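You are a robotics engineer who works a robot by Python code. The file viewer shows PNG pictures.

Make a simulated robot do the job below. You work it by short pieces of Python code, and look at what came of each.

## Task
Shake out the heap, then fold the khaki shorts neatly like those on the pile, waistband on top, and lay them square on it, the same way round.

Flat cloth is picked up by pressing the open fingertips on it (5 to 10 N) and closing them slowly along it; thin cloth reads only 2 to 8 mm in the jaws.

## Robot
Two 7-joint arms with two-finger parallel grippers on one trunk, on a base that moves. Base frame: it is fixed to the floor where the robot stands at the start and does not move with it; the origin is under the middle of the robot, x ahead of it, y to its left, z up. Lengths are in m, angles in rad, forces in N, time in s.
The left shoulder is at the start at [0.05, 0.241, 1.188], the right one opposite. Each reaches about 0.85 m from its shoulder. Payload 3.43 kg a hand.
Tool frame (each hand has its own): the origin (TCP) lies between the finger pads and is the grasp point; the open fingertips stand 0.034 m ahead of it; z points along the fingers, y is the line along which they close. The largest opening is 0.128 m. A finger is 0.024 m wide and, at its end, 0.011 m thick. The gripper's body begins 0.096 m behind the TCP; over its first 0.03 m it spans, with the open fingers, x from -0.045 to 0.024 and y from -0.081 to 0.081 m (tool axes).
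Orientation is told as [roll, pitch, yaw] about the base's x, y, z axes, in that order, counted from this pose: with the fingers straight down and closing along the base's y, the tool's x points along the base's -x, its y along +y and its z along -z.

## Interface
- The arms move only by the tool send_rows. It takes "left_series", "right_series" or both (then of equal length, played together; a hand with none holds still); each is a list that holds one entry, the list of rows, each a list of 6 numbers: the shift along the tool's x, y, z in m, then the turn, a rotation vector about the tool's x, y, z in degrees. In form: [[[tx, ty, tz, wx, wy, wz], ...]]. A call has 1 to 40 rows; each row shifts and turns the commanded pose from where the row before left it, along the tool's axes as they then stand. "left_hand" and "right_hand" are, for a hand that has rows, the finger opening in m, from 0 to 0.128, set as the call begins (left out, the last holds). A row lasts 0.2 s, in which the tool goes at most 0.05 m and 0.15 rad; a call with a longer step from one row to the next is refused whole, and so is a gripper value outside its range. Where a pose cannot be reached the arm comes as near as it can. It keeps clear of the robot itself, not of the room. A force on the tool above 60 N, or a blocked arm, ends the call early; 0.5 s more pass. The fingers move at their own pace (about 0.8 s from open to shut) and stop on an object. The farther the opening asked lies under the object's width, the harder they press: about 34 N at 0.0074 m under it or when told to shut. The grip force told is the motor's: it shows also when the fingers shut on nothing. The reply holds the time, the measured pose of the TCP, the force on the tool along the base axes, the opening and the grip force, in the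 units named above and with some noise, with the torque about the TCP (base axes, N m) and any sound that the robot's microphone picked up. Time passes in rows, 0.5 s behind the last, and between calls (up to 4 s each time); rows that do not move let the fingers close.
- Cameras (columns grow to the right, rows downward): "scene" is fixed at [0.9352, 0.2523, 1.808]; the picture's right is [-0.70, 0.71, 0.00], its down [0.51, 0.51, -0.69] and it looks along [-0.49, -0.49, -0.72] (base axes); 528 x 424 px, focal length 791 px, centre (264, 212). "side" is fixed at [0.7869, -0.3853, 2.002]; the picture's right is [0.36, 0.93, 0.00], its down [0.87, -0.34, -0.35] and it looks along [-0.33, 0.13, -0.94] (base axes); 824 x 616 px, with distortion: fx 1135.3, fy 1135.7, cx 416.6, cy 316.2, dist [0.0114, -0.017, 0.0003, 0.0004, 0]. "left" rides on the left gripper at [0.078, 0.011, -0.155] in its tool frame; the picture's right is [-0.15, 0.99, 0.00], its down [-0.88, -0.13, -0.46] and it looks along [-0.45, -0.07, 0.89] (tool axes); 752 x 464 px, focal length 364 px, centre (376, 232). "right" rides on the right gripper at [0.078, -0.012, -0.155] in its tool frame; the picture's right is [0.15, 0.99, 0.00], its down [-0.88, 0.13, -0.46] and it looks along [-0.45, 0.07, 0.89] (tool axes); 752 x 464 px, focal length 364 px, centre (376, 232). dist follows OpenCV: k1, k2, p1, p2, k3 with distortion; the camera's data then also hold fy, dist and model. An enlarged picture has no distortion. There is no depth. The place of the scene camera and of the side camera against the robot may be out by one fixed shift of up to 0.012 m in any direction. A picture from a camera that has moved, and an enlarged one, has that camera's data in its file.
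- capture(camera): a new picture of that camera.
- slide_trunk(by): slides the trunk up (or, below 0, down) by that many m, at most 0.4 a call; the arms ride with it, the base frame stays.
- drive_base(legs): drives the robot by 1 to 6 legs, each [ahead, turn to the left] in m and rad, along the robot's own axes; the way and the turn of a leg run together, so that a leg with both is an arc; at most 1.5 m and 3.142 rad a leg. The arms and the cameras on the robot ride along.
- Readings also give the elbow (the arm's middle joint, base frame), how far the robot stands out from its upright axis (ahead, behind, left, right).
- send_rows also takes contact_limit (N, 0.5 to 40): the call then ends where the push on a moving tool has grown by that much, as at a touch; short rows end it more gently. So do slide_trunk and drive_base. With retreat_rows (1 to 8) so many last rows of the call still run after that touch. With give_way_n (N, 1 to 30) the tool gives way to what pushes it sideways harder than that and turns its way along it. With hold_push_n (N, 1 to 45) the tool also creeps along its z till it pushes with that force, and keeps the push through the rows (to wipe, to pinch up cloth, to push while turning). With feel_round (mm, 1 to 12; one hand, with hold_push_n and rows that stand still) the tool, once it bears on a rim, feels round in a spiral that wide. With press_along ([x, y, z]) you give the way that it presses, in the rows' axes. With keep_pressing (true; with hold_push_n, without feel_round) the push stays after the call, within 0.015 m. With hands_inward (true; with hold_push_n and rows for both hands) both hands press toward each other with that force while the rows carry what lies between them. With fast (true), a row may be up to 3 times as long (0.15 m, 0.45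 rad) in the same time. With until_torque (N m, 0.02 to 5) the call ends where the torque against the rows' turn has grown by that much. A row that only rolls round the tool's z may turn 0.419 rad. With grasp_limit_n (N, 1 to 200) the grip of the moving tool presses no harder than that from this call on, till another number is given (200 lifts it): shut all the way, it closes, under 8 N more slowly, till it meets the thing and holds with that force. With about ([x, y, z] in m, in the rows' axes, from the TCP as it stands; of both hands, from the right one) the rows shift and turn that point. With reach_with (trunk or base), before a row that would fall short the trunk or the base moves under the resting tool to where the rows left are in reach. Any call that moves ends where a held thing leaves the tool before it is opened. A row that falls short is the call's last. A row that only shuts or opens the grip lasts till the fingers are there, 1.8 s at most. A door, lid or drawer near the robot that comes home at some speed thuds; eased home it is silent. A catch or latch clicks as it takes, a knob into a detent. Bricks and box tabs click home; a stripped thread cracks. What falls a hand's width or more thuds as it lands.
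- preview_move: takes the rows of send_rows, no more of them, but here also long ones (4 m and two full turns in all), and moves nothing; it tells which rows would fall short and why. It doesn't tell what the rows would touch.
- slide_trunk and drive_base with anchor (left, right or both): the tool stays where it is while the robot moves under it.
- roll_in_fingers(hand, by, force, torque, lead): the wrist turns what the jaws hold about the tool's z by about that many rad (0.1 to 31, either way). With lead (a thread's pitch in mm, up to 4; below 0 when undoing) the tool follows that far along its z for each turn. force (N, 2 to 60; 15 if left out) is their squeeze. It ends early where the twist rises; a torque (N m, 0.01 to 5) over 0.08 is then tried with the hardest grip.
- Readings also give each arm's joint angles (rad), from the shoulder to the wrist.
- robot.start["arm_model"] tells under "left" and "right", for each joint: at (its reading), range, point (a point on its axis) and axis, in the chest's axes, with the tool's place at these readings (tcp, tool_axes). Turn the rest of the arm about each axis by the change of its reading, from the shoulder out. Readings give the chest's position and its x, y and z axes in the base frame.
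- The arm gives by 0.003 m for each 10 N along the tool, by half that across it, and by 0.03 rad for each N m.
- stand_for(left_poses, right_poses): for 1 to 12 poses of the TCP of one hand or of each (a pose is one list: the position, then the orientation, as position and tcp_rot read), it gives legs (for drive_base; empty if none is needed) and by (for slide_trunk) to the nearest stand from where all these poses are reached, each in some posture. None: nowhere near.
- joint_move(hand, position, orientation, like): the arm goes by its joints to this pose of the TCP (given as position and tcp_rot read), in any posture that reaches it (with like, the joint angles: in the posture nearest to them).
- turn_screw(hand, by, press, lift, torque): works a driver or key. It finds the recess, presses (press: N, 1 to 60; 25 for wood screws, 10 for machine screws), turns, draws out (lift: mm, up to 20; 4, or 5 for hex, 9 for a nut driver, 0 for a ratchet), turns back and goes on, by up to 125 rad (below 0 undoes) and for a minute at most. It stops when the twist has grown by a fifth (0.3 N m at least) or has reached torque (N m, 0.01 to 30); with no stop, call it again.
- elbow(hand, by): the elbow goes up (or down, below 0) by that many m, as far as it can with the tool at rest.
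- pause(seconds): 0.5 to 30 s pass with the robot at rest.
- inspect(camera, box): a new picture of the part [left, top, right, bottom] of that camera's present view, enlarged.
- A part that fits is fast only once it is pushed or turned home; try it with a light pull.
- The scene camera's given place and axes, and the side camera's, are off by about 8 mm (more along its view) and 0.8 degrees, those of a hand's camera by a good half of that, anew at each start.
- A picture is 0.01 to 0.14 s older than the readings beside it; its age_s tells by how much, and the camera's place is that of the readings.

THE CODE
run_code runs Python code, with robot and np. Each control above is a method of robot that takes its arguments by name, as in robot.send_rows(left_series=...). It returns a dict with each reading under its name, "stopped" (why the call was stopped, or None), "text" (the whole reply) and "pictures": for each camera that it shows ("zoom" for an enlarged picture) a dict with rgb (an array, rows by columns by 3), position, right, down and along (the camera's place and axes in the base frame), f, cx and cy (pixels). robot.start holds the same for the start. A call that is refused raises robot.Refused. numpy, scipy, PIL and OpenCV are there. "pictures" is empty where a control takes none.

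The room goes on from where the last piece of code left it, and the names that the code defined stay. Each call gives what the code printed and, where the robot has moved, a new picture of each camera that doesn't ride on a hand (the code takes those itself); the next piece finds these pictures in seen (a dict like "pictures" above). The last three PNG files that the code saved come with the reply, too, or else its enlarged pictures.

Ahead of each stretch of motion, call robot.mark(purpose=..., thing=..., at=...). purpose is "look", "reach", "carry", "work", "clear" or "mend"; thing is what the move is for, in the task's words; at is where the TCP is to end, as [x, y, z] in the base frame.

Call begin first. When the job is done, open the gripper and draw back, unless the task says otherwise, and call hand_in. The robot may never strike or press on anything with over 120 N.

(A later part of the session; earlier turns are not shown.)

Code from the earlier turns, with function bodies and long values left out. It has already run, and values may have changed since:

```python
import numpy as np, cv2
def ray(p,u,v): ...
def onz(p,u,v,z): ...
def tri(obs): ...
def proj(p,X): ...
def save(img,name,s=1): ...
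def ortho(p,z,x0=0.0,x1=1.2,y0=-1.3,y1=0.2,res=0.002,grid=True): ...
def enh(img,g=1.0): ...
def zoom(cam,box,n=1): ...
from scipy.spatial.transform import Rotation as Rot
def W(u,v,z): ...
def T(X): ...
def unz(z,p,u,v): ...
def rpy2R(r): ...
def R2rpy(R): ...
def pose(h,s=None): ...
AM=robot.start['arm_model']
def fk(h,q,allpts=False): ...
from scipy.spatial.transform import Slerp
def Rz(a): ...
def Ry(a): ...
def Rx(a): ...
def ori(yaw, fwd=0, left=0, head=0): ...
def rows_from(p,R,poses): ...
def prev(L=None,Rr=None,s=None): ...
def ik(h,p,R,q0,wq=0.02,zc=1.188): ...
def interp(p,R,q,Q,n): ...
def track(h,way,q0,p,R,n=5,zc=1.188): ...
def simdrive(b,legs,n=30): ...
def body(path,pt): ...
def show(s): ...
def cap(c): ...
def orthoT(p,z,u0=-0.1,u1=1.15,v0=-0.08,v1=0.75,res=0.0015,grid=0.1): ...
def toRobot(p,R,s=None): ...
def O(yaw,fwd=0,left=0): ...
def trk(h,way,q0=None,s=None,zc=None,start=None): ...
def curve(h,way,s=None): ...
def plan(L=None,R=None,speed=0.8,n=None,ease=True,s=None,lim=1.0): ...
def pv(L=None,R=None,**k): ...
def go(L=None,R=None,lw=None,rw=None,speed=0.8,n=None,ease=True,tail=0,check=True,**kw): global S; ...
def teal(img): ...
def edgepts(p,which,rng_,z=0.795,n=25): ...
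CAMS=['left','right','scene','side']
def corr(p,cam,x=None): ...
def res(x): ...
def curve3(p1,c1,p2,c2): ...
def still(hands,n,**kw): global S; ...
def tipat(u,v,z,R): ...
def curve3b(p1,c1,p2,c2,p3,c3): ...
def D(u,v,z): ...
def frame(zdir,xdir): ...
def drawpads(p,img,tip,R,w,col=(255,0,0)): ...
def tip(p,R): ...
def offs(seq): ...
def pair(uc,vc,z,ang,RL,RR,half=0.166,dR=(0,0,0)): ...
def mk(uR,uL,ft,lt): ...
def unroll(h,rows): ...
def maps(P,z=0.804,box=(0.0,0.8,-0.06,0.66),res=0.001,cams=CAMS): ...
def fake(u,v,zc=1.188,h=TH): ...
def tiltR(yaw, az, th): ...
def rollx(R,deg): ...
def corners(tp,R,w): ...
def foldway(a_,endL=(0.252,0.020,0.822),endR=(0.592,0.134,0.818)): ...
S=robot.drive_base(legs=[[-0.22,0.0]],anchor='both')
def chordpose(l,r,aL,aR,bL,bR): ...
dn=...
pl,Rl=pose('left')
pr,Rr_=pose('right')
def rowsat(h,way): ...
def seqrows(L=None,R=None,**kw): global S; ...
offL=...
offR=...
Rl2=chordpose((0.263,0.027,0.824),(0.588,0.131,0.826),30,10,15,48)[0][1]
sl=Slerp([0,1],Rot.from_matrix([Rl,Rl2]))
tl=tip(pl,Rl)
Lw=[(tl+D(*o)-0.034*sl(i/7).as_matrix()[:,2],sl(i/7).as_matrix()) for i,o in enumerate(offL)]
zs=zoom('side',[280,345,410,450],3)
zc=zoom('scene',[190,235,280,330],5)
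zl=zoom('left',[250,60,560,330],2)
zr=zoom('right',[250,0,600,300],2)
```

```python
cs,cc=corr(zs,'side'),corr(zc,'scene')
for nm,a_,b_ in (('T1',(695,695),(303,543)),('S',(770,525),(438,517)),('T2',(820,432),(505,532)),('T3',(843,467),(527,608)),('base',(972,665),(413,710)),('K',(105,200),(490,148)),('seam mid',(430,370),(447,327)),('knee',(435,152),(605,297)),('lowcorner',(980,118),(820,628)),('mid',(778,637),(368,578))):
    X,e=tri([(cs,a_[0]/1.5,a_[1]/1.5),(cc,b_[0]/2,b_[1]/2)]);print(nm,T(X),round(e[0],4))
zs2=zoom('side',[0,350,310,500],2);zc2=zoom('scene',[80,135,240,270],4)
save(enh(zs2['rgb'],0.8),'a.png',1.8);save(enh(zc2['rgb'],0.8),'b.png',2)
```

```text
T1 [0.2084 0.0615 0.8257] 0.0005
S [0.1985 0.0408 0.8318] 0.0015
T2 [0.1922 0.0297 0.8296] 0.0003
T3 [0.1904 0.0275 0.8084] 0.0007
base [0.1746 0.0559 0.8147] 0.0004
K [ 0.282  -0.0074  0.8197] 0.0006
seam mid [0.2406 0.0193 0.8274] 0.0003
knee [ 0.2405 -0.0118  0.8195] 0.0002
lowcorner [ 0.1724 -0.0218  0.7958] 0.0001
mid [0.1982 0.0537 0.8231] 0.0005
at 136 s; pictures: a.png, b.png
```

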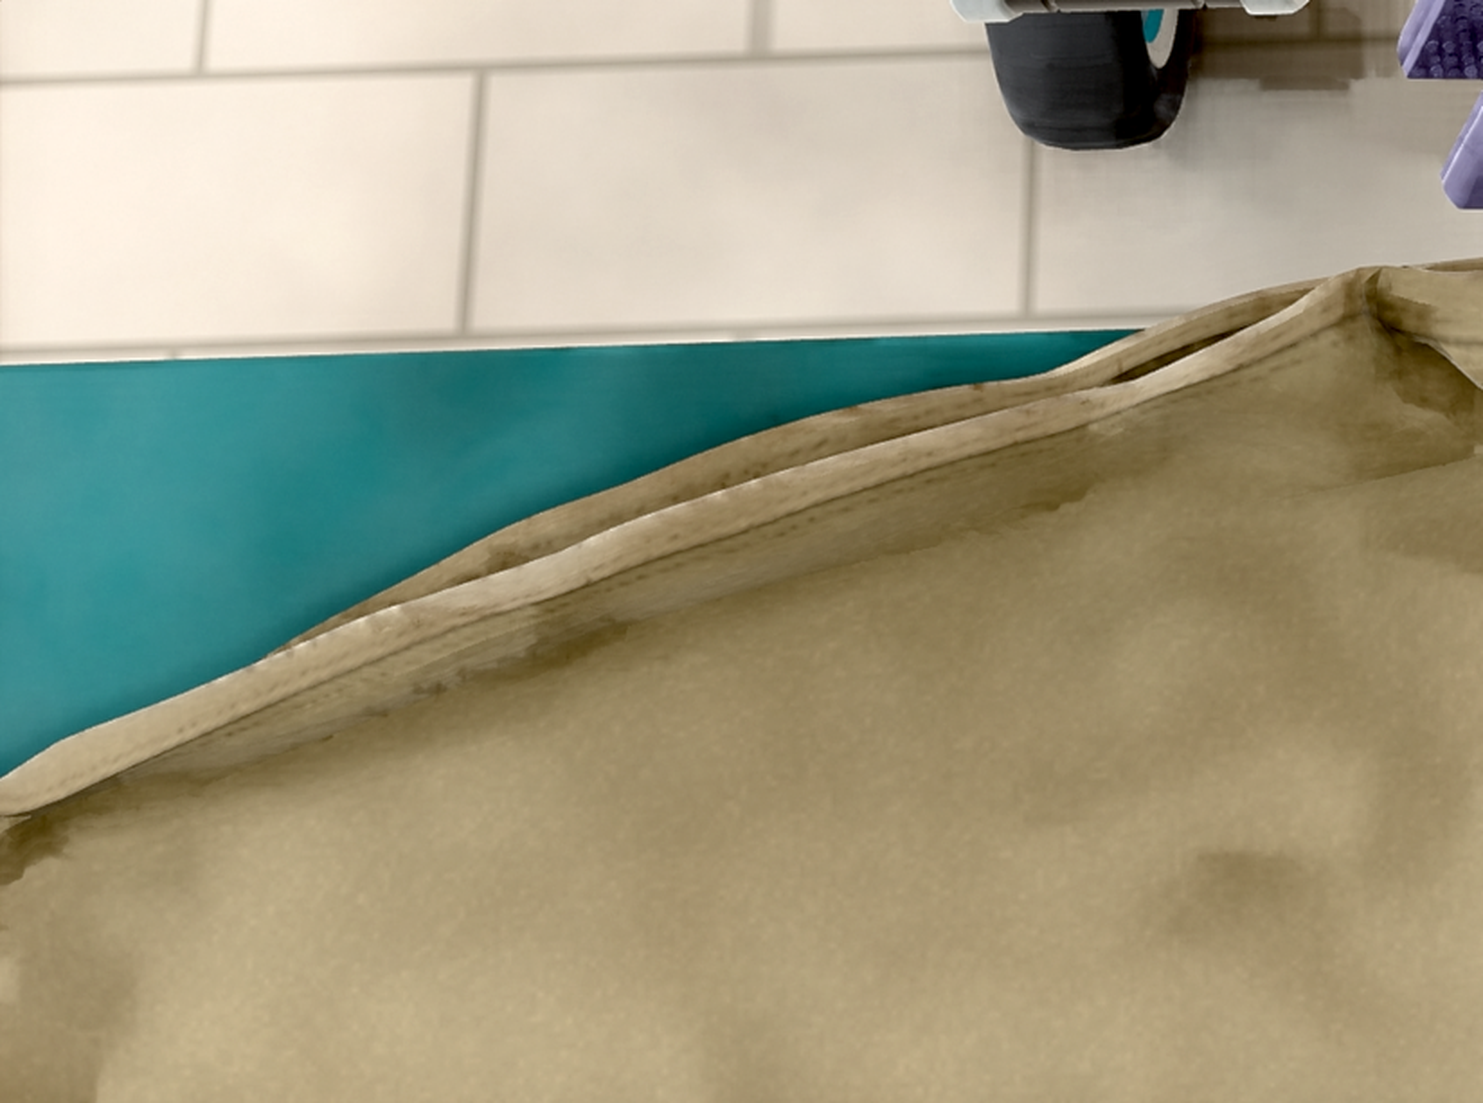

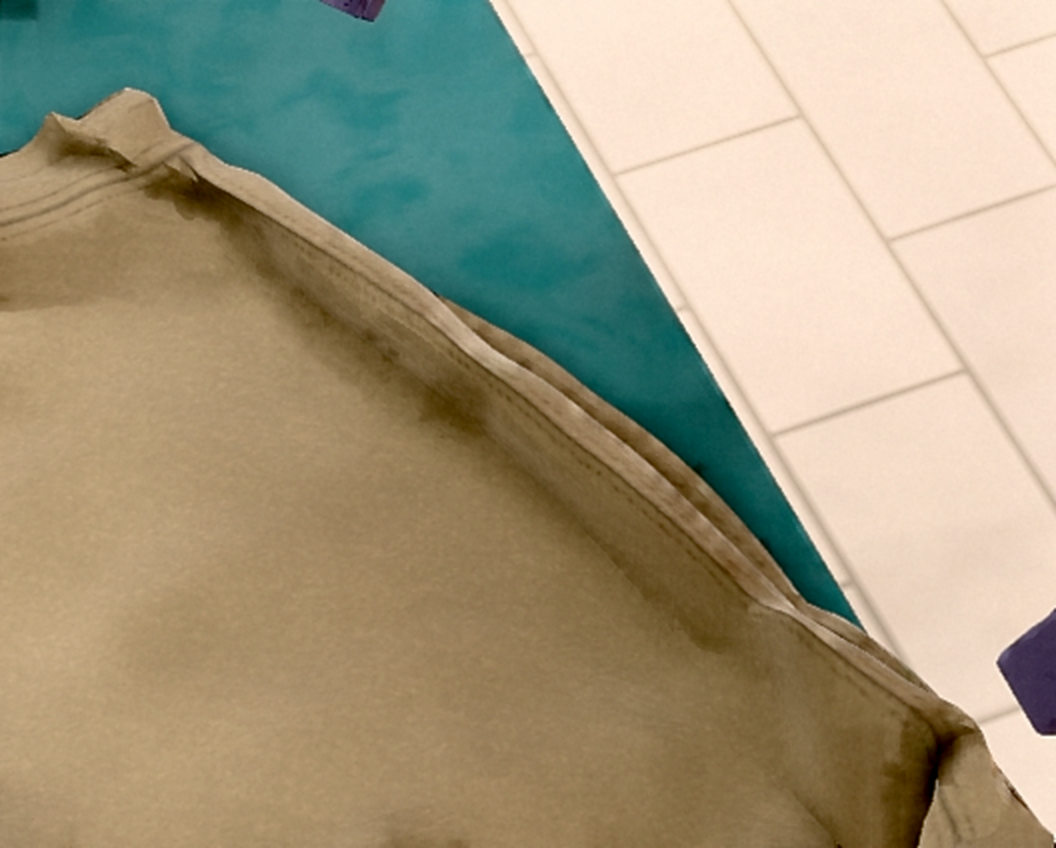

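```python
Rc=O(63)
pC=tipat(0.2095,0.0345,0.8135,Rc)
robot.mark(purpose='mend',thing='curled hem corner of the khaki shorts',at=pC.tolist())
if go(L=[(tipat(0.215,0.028,0.868,O(70,5,-8)),O(70,5,-8)),(tipat(0.2095,0.0345,0.845,Rc),Rc),(pC,Rc)],lw=0.064,speed=0.7):
    zl=zoom('left',[230,60,530,290],1);save(enh(zl['rgb'],0.9),'a.png',1.4)
    still(['left'],6,left_hand=0.0,grasp_limit_n=12)
    zl=zoom('left',[230,60,530,290],1);save(enh(zl['rgb'],0.9),'b.png',1.4)
    zc=zoom('scene',[170,215,290,335],2);save(enh(zc['rgb'],0.8),'c.png',1.6)
```

```text
stopped None t 138.6 base [0.0101, -0.2608, -0.341] [ 0.2766 -0.3836] chest [0.0112, -0.2623, 1.1871]
left T [0.2089 0.0342 0.8473] rot [ 0.1  0.  43.4] F [-0.5, 0.5, 0.9] w 0.0642 g 0.6 q [1.367, 0.442, -1.656, 1.77, -1.787, 1.442, -0.689]
right T [0.6072 0.0453 0.8886] rot [ 48.5   6.6 -84.3] F [-1.4, -0.6, 1.7] w 0.0239 g 0.0 q [1.304, 1.644, -1.854, 2.162, -2.012, 0.26, -1.262]
stopped None t 144.2 base [0.0101, -0.2608, -0.341] [ 0.2766 -0.3836] chest [0.0112, -0.2623, 1.1871]
left T [0.2093 0.0344 0.8474] rot [ 0.2 -0.1 43.5] F [0.3, 0.1, 1.8] w 0.0034 g 13.8 q [1.367, 0.438, -1.656, 1.766, -1.784, 1.443, -0.688]
right T [0.6071 0.0451 0.8886] rot [ 48.5   6.6 -84.3] F [-1.4, -0.4, 1.7] w 0.0239 g 0.1 q [1.304, 1.644, -1.854, 2.162, -2.012, 0.26, -1.262]
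at 144 s; pictures: scene, side, a.png, b.png, c.png
```

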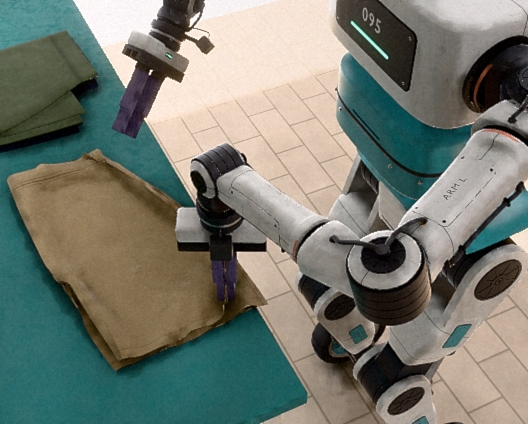

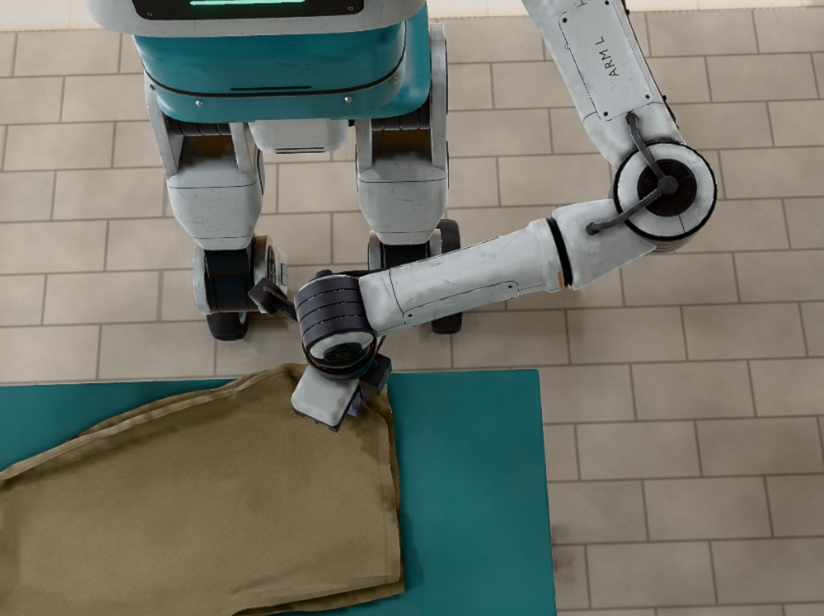

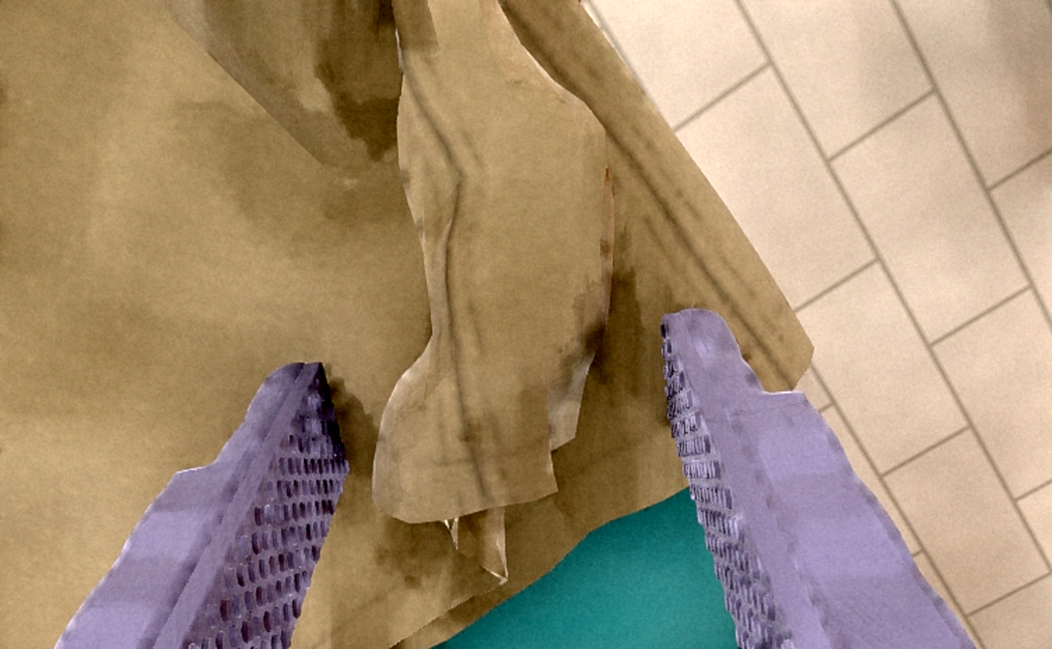

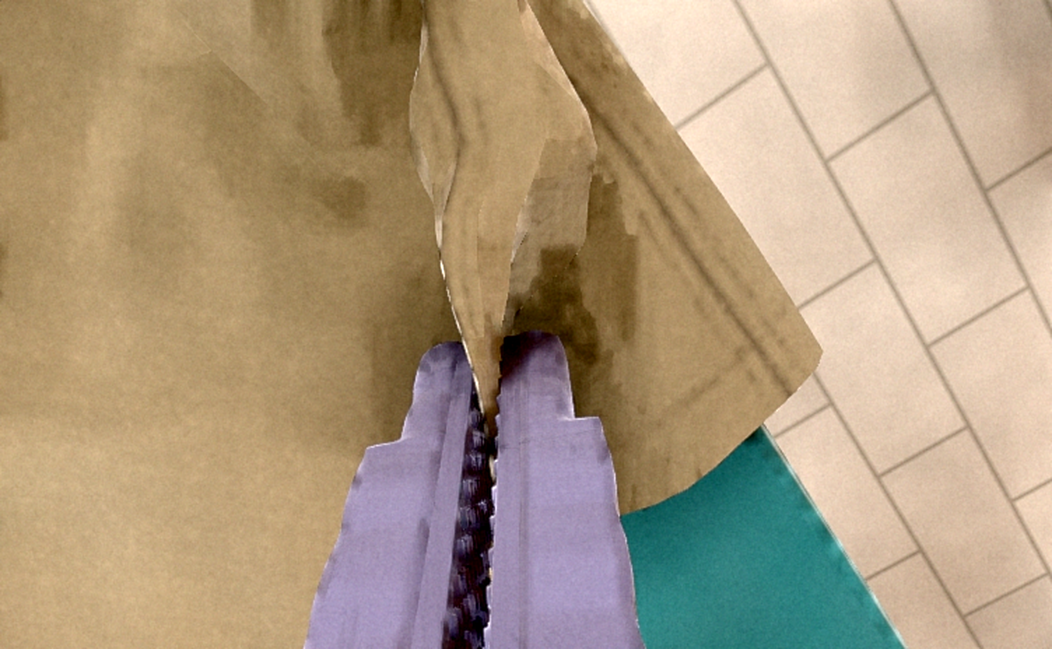

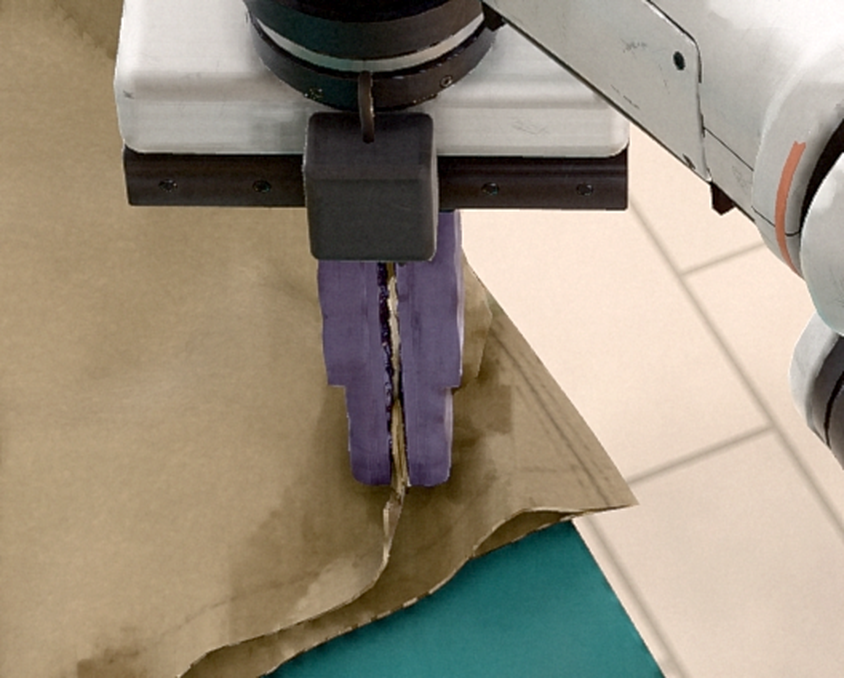

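```python
R1=O(78,12,-4);R2=O(90,26,-6)
robot.mark(purpose='mend',thing='curled hem corner of the khaki shorts',at=tipat(0.186,0.022,0.818,R2).tolist())
if go(L=[(tipat(0.196,0.028,0.819,R1),R1),(tipat(0.186,0.022,0.817,R2),R2)],speed=0.8):
    R3=O(90,22,-6)
    Lw=[(tipat(0.186,0.022,0.818,R2),R2),(tipat(0.186,0.021,0.819,R2),R2),(tipat(0.186,0.017,0.819,R2),R2),(tipat(0.186,0.005,0.816,R2),R2),(tipat(0.186,-0.01,0.812,R3),R3),(tipat(0.186,-0.025,0.808,R3),R3),(tipat(0.186,-0.04,0.803,R3),R3),(tipat(0.186,-0.055,0.803,R3),R3),(tipat(0.186,-0.058,0.83,R3),R3),(tipat(0.19,-0.05,0.865,O(90,15,-6)),O(90,15,-6))]
    robot.mark(purpose='clear',thing='hem corner of the khaki shorts',at=Lw[-1][0].tolist())
    seqrows(L=Lw,left_hand=0.02)
    zs=zoom('side',[0,330,480,616],1);save(enh(zs['rgb'],0.8),'a.png',1.6)
    zc=zoom('scene',[170,215,290,335],2);save(enh(zc['rgb'],0.8),'c.png',1.6)
```

```text
stopped None t 145.9 base [0.0101, -0.2608, -0.341] [ 0.2766 -0.3836] chest [0.0112, -0.2625, 1.1871]
left T [0.183  0.0077 0.8474] rot [-26.    5.6  69.2] F [-0.9, -1.1, 1.4] w 0.0034 g 13.4 q [1.225, 0.667, -1.728, 2.264, -2.482, 1.415, 0.136]
right T [0.6072 0.0453 0.8884] rot [ 48.5   6.6 -84.3] F [-1.8, -0.6, 1.7] w 0.0239 g 0.0 q [1.304, 1.644, -1.854, 2.162, -2.012, 0.26, -1.262]
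stopped None t 148.4 base [0.0101, -0.2608, -0.341] [ 0.2766 -0.3836] chest [0.0111, -0.2623, 1.1877]
left T [ 0.1865 -0.0597  0.8987] rot [-15.2   5.8  69.8] F [-1.2, -0.8, 0.8] w 0.0201 g 0.1 q [1.293, 0.654, -1.581, 2.421, -2.129, 1.567, 0.188]
right T [0.6071 0.0451 0.8886] rot [ 48.5   6.6 -84.3] F [-1.3, -0.3, 2.4] w 0.0239 g 0.0 q [1.304, 1.644, -1.855, 2.162, -2.018, 0.258, -1.258]
at 148 s; pictures: scene, side, a.png, c.png
```

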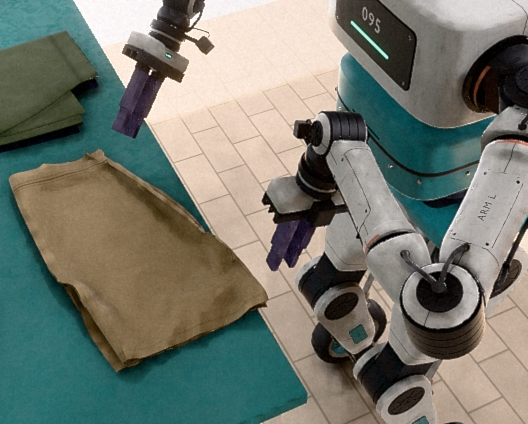

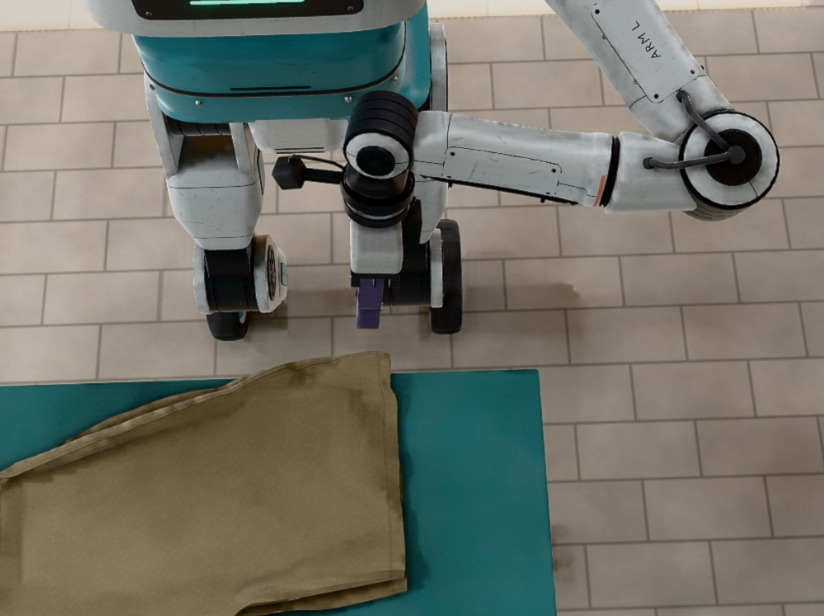

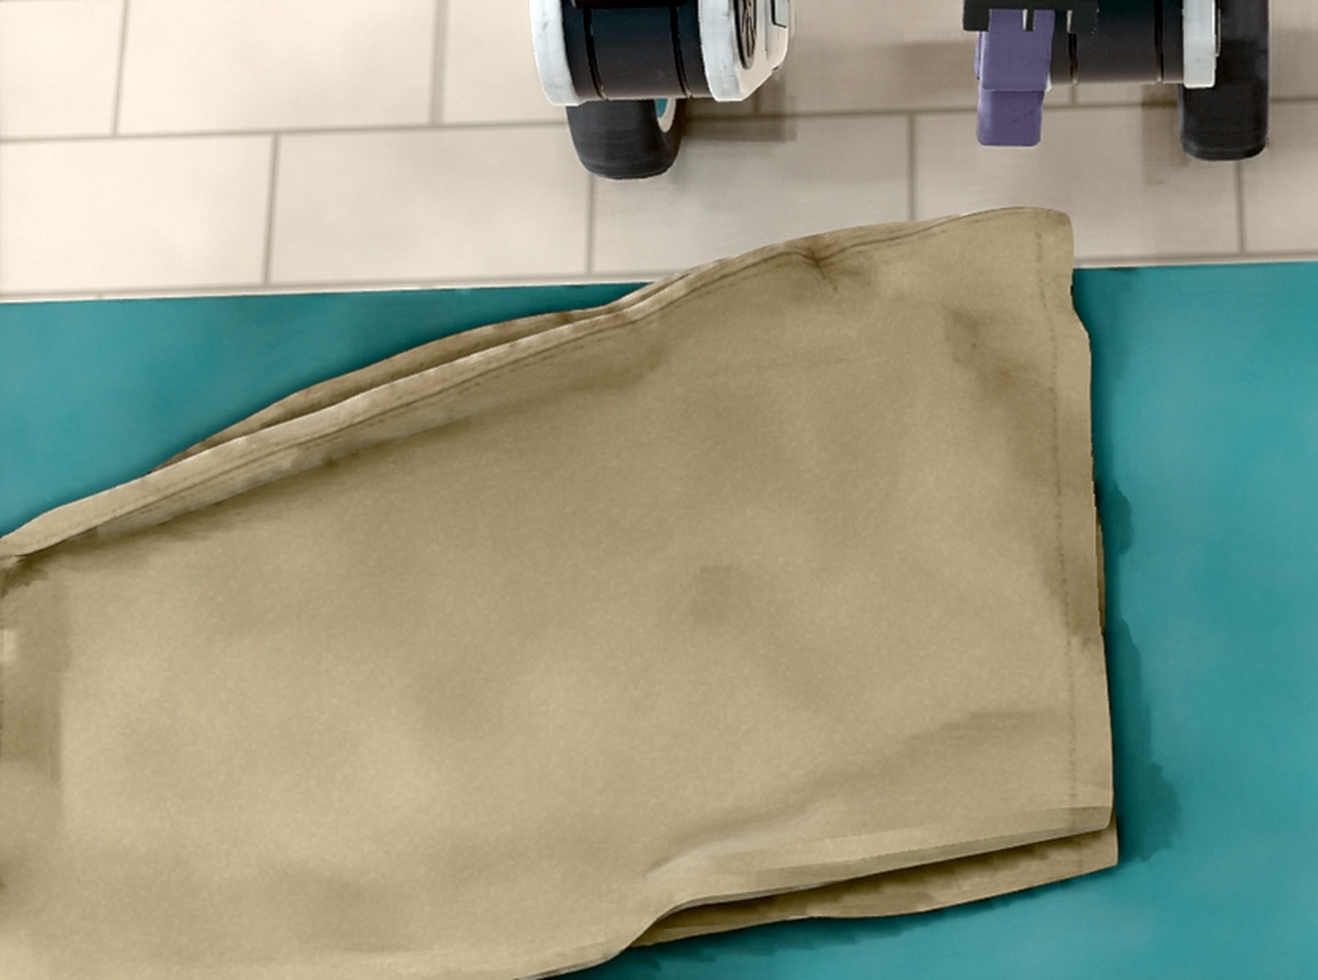

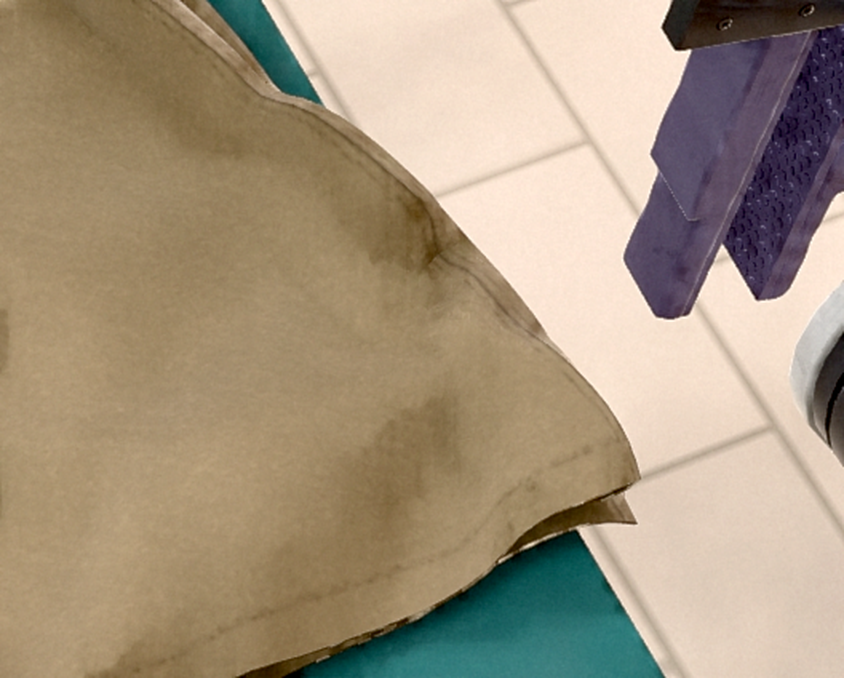

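```python
show(S)
```

```text
stopped None t 148.4 base [0.0101, -0.2608, -0.341] [ 0.2766 -0.3836] chest [0.0111, -0.2623, 1.1877]
left T [ 0.1865 -0.0597  0.8987] rot [-15.2   5.8  69.8] F [-1.2, -0.8, 0.8] w 0.0201 g 0.1 q [1.293, 0.654, -1.581, 2.421, -2.129, 1.567, 0.188]
right T [0.6071 0.0451 0.8886] rot [ 48.5   6.6 -84.3] F [-1.3, -0.3, 2.4] w 0.0239 g 0.0 q [1.304, 1.644, -1.855, 2.162, -2.018, 0.258, -1.258]
at 148 s; pictures: none, as the robot has not moved
```

```python
P={c:cap(c) for c in CAMS}
save(P['scene']['rgb'],'a.png',2)
save(P['side']['rgb'],'b.png',1.3)
save(maps(P,0.806,(0.1,1.1,-0.08,0.45),0.0012),'c.png')
```

```text
at 148 s; pictures: a.png, b.png, c.png
```

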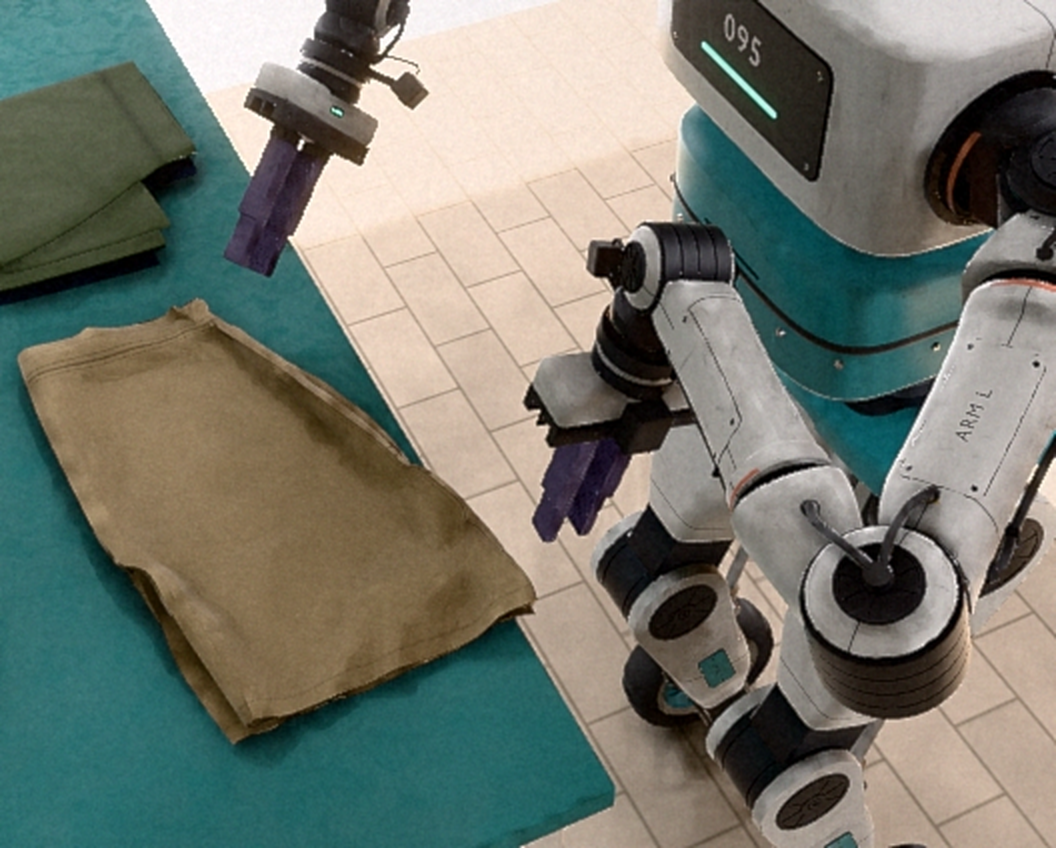

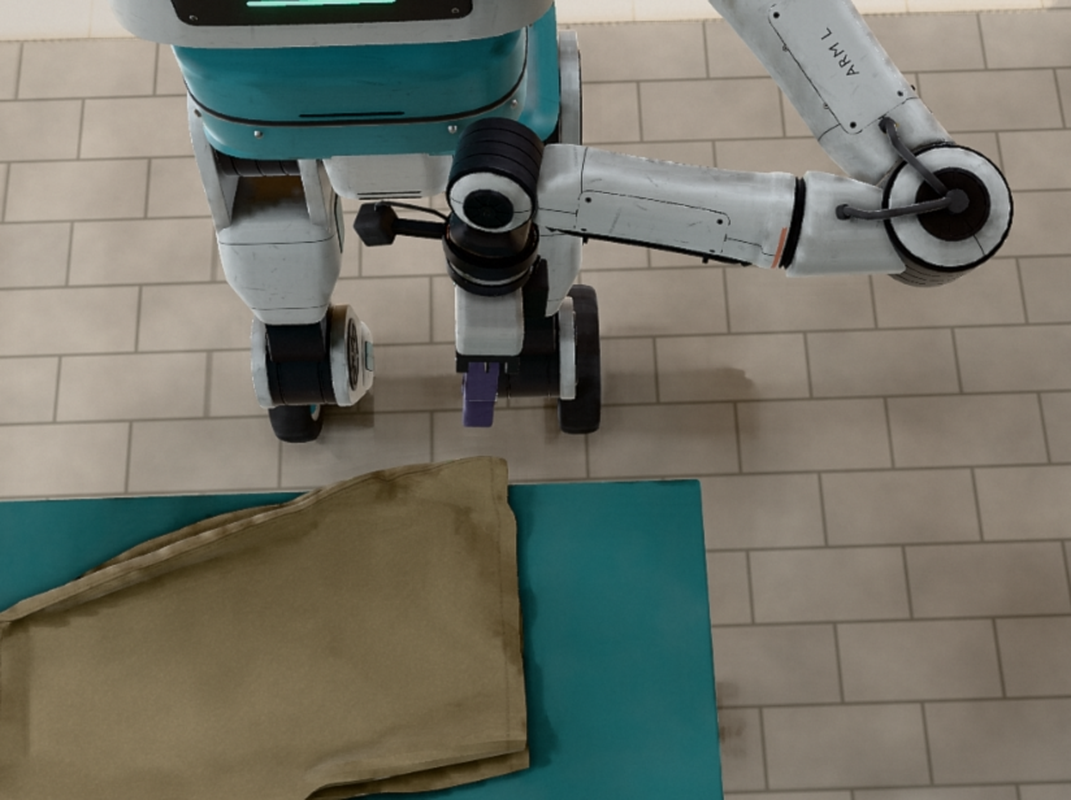

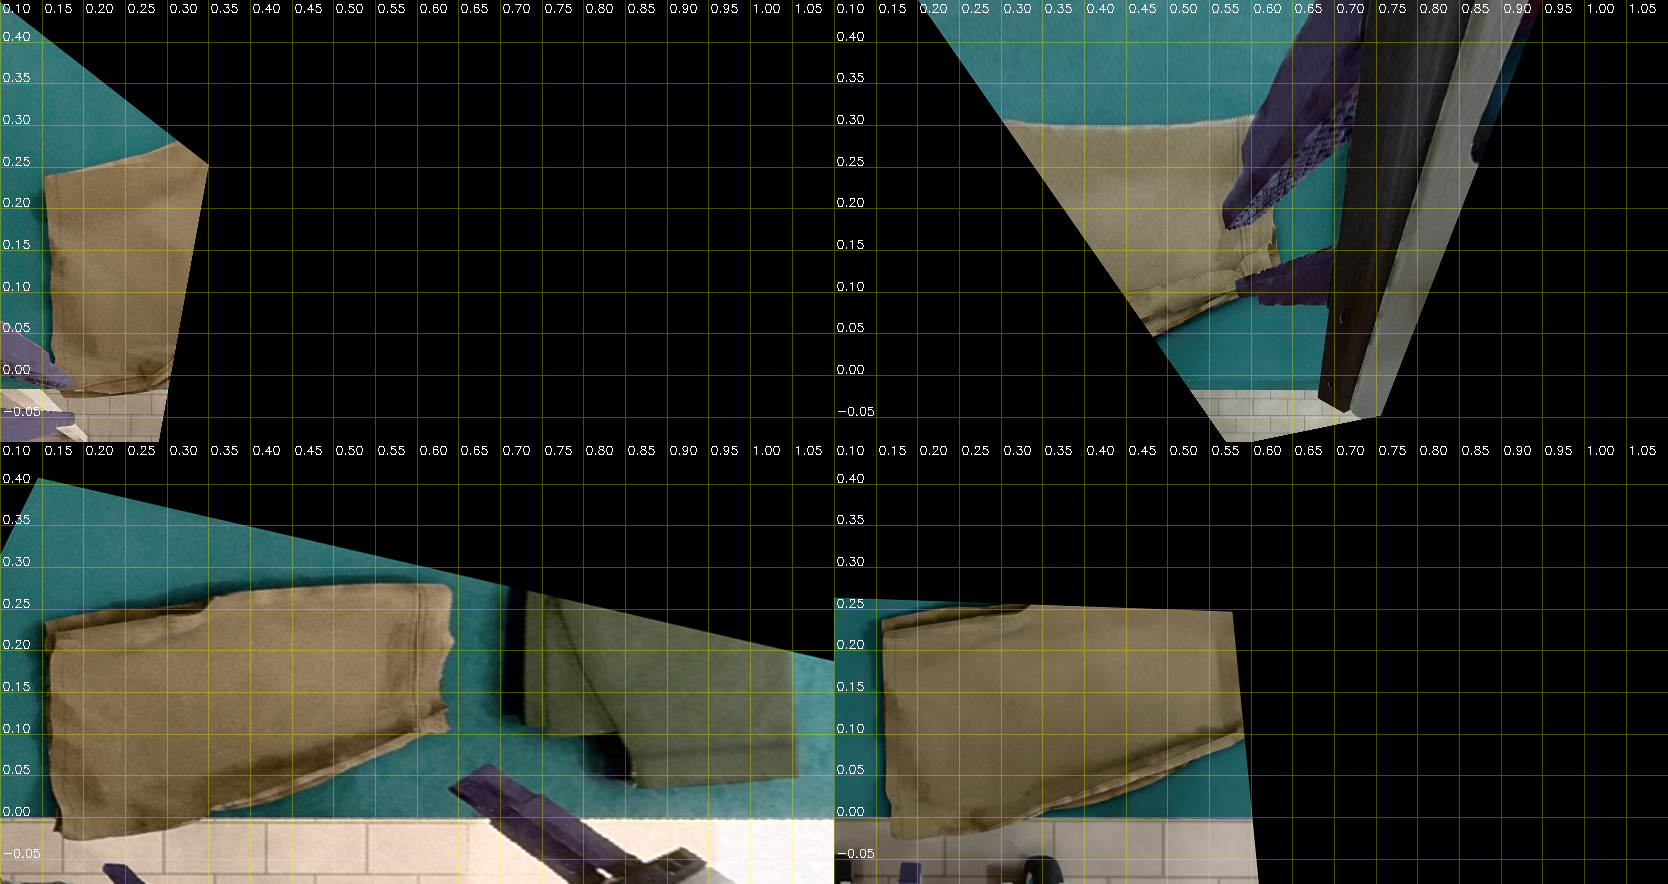

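```python
print(AM['left']['range']);print(AM['right']['range'])
print({k:v for k,v in S.items() if k not in('text','pictures')})
z=zoom('scene',[0,130,280,390],4);save(enh(z['rgb']),'a.png',1)
save(orthoT(corr(z,'scene'),0.808,0.1,0.7,-0.06,0.34,0.0005,0.05),'b.png')
z2=zoom('side',[0,330,440,616],4)
save(orthoT(corr(z2,'side'),0.808,0.1,0.7,-0.06,0.34,0.0005,0.05),'c.png')
```

```text
[[-1.15192, 2.96706], [-0.40143, 2.56563], [-2.56563, 2.56563], [0.03491, 2.51327], [-2.86234, 2.86234], [-2.00713, 2.00713], [-3.00197, 3.00197]]
[[-1.15192, 2.96706], [-0.40143, 2.56563], [-2.56563, 2.56563], [0.03491, 2.51327], [-2.86234, 2.86234], [-2.00713, 2.00713], [-3.00197, 3.00197]]
{'stopped': None, 'time': 148.4, 'left_position': [0.3455, -0.2839, 0.8987], 'left_tcp_rot': [-0.265, 0.101, 1.218], 'left_contact_force': [-1.2, -0.8, 0.8], 'left_torque': [0.14, -0.21, -0.07], 'left_gripper_width': 0.0201, 'left_finger_force': 0.1, 'left_joint angles': [1.293, 0.654, -1.581, 2.421, -2.129, 1.567, 0.188], 'left_elbow': [0.432, 0.027, 1.117], 'right_position': [0.3041, -0.7154, 0.8886], 'right_tcp_rot': [0.846, 0.115, -1.471], 'right_contact_force': [-1.3, -0.3, 2.4], 'right_torque': [-0.06, -0.06, 0.31], 'right_gripper_width': 0.0239, 'right_finger_force': 0.0, 'right_joint angles': [1.304, 1.644, -1.855, 2.162, -2.018, 0.258, -1.258], 'right_elbow': [-0.132, -0.797, 1.183], "left joints allow a turn about the tool's z of": [3.84, -3.142], 'trunk travel left (down, up)': [-0.358, 0.043], 'robot x, y, heading': [0.0101, -0.2608, -0.341], 'stands out': [0.47, 0.28, 0.47, 0.61], 'chest position': [0.0111, -0.2623, 1.1877], 'chest axes': [[0.9414, -0.3374, 0.0001], [0.3374, 0.9414, -0.0001], [-0.0001, 0.0001, 1.0]]}
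at 148 s; pictures: a.png, b.png, c.png
```

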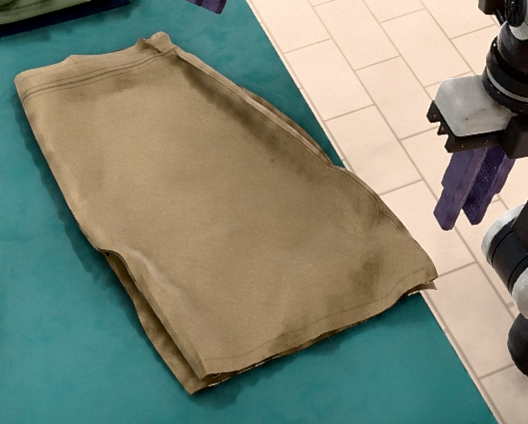

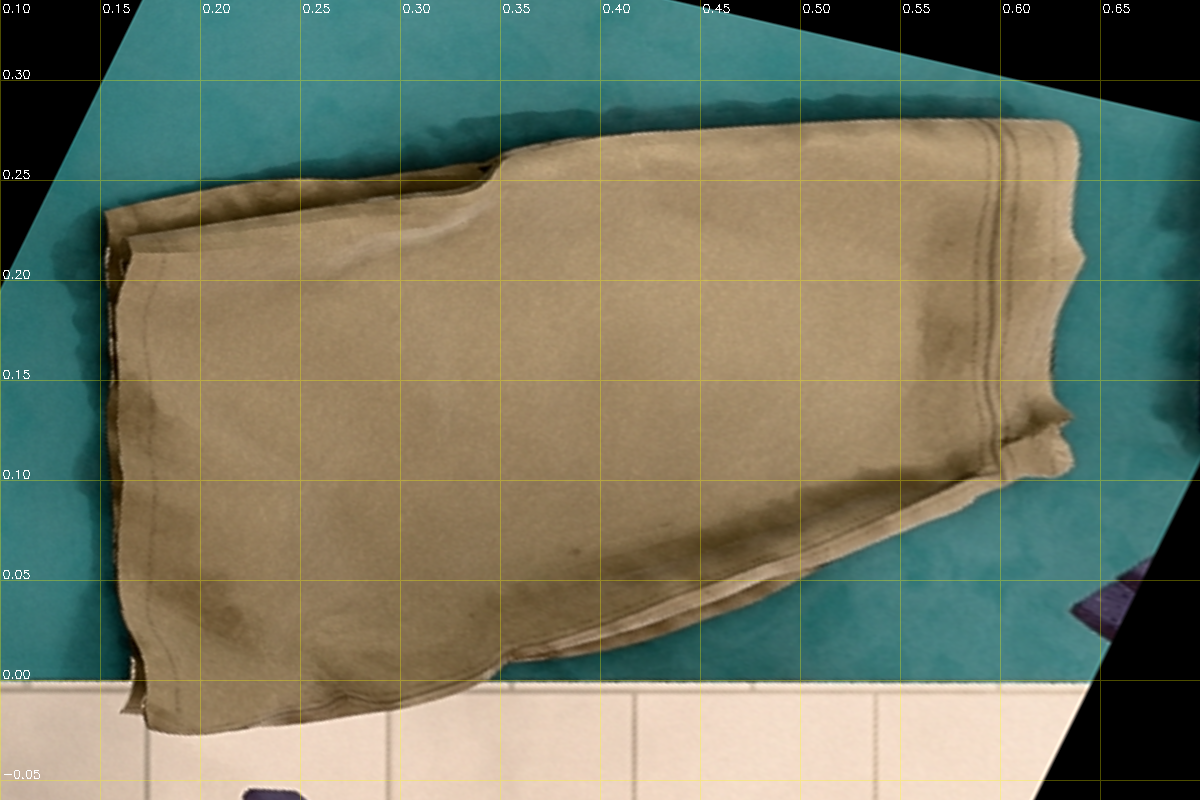

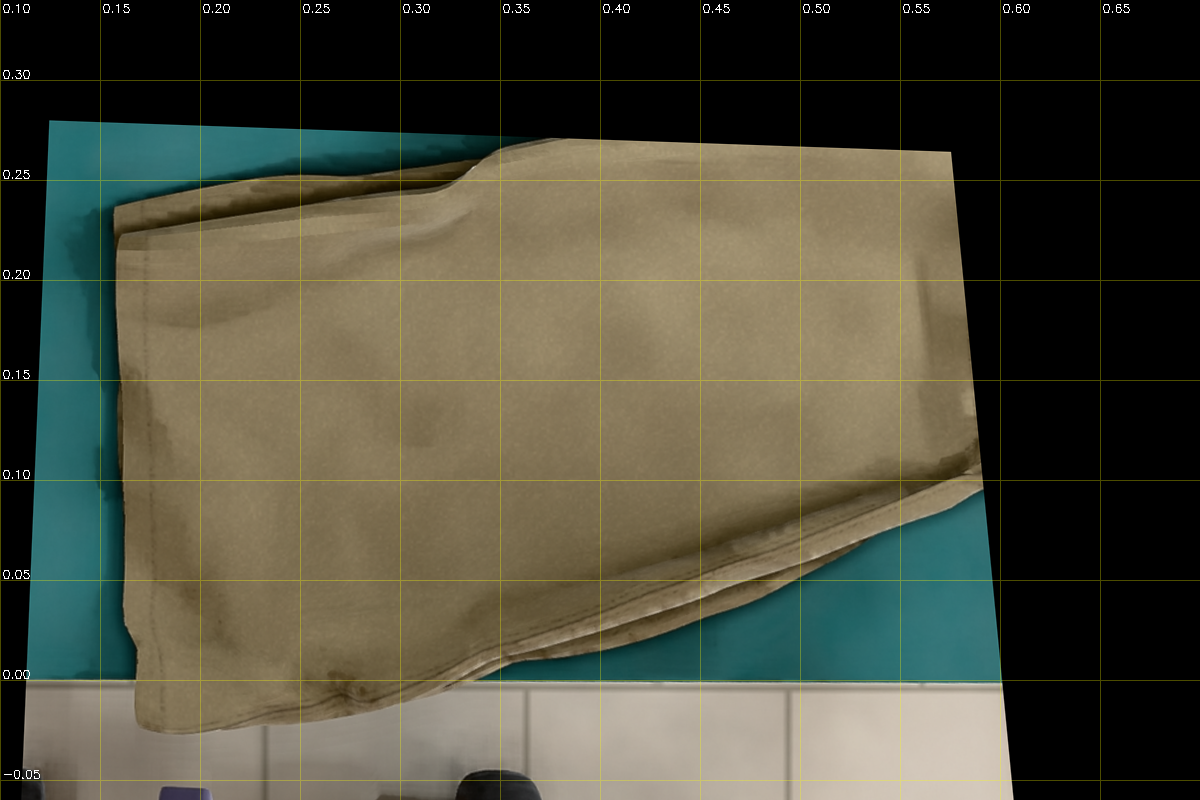

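```python
sA=fake(0.2766,-0.2736)
RLp=O(183,10,0);RRp=O(3,-6,0)
Lp=(tipat(0.375,0.048,0.806,RLp),RLp);Rp=(tipat(0.365,0.238,0.806,RRp),RRp)
dv=D(0,0.11,0)
pl,Ql=pose('left');pr,Qr=pose('right')
qL=trk('left',[(Lp[0]+[0,0,0.05],RLp),Lp],S['left_joint angles'],sA,1.188,(pl+dv,Ql))
qR=trk('right',[(Rp[0]+[0,0,0.05],RRp),Rp],S['right_joint angles'],sA,1.188,(pr+dv,Qr))
def crease(uc,vc,z,ang,aL,aR,b,half):
    # pair on a crease; ang = direction left->right hand from +u (deg); aL,aR inward lean; b lean about the crease (+ = toward leg side)
    e=np.array([np.cos(np.radians(ang)),np.sin(np.radians(ang)),0]);E=D(*e);N=D(-e[1],e[0],0)
    out=[]
    for sg,al in ((1,aL),(-1,aR)):
        al_,be=np.radians(al),np.radians(b);d0=np.array([0,0,-1.])*np.cos(be)+N*np.sin(be)
        z_=d0*np.cos(al_)+sg*E*np.sin(al_);R=frame(z_,sg*E)
        out.append((W(uc,vc,z)-sg*half*E-0.034*z_,R))
    return out
c=crease(0.37,0.143,0.806,93,10,6,0,0.095)
print(T(c[0][0]),T(Lp[0]),np.degrees(Rot.from_matrix(c[0][1]@RLp.T).magnitude()),np.degrees(Rot.from_matrix(c[1][1]@RRp.T).magnitude()))
way=[crease(0.37,0.143,0.88,93,10,6,0,0.095),crease(0.37,0.143,1.0,93,10,6,10,0.095),crease(0.36,0.143,1.09,85,10,6,25,0.095),crease(0.33,0.14,1.12,50,10,6,35,0.095),crease(0.28,0.13,1.12,3,10,6,40,0.095)]
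qL2=trk('left',[w[0] for w in way],qL,sA,1.188,Lp)
qR2=trk('right',[w[1] for w in way],qR,sA,1.188,Rp)
```

```text
left [ 0.3157 -0.0984  0.8895] q [ 1.02 -0.12 -1.38  1.79 -2.26  1.94  1.75] err 0.000 0.00 elb [0.31 0.19 1.03] wr [ 0.27 -0.1   1.12]
left [ 0.3157 -0.0984  0.8395] q [ 0.96 -0.08 -1.46  1.74 -2.34  1.83  1.73] err 0.000 0.00 elb [0.3  0.2  1.01] wr [ 0.27 -0.1   1.07]
right [ 0.5152 -0.0884  0.8898] q [ 1.57  0.3  -1.79  1.26 -1.42  1.43 -2.26] err 0.000 0.00 elb [ 0.35 -0.32  1.18] wr [ 0.54 -0.09  1.12]
right [ 0.5152 -0.0884  0.8398] q [ 1.49  0.28 -1.82  1.2  -1.46  1.35 -2.28] err 0.000 0.00 elb [ 0.35 -0.31  1.16] wr [ 0.54 -0.09  1.07]
[0.3753 0.0422 0.8395] [0.375  0.0421 0.8395] 0.5228751765333144 0.31397996640560266
left [ 0.3158 -0.0987  0.9135] q [ 1.06 -0.14 -1.34  1.8  -2.21  1.99  1.77] err 0.000 0.00 elb [0.32 0.18 1.04] wr [ 0.28 -0.1   1.15]
left [ 0.3161 -0.1045  1.033 ] q [ 1.61 -0.27 -1.36  1.59 -1.65  1.99  1.87] err 0.000 0.00 elb [0.34 0.14 1.2 ] wr [ 0.28 -0.15  1.26]
left [ 0.3148 -0.0887  1.1203] q [ 2.09 -0.35 -1.51  1.38 -1.23  1.99  1.58] err 0.000 0.00 elb [0.3  0.12 1.33] wr [ 0.27 -0.18  1.33]
left [ 0.324  -0.0033  1.1474] q [ 2.14 -0.06 -1.44  1.9  -1.37  1.99  1.15] err 0.000 0.00 elb [0.31 0.2  1.36] wr [ 0.21 -0.08  1.34]
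left [0.3768 0.0962 1.1456] q [ 1.97  0.69 -1.32  2.44 -1.7   1.64  0.17] err 0.000 0.00 elb [0.28 0.42 1.29] wr [0.23 0.13 1.32]
right [ 0.515  -0.0882  0.9138] q [ 1.61  0.31 -1.77  1.27 -1.39  1.47 -2.25] err 0.000 0.00 elb [ 0.35 -0.32  1.2 ] wr [ 0.54 -0.09  1.15]
right [ 0.5153 -0.0941  1.0333] q [ 1.75  0.43 -1.62  1.3  -1.22  1.59 -2.32] err 0.000 0.00 elb [ 0.34 -0.35  1.24] wr [ 0.54 -0.13  1.26]
right [ 0.5135 -0.1062  1.1206] q [ 1.81  0.59 -1.48  1.35 -1.07  1.56 -2.25] err 0.000 0.00 elb [ 0.31 -0.4   1.25] wr [ 0.53 -0.21  1.33]
right [ 0.4766 -0.1316  1.1477] q [ 1.9   0.95 -1.48  1.89 -1.23  1.23 -1.48] err 0.000 0.00 elb [ 0.24 -0.48  1.25] wr [ 0.41 -0.25  1.34]
right [ 0.3871 -0.103   1.1459] q [ 2.17  0.74 -1.53  2.41 -1.65  1.47  0.05] err 0.000 0.00 elb [ 0.25 -0.44  1.32] wr [ 0.24 -0.14  1.33]
at 148 s; pictures: none, as the robot has not moved
```

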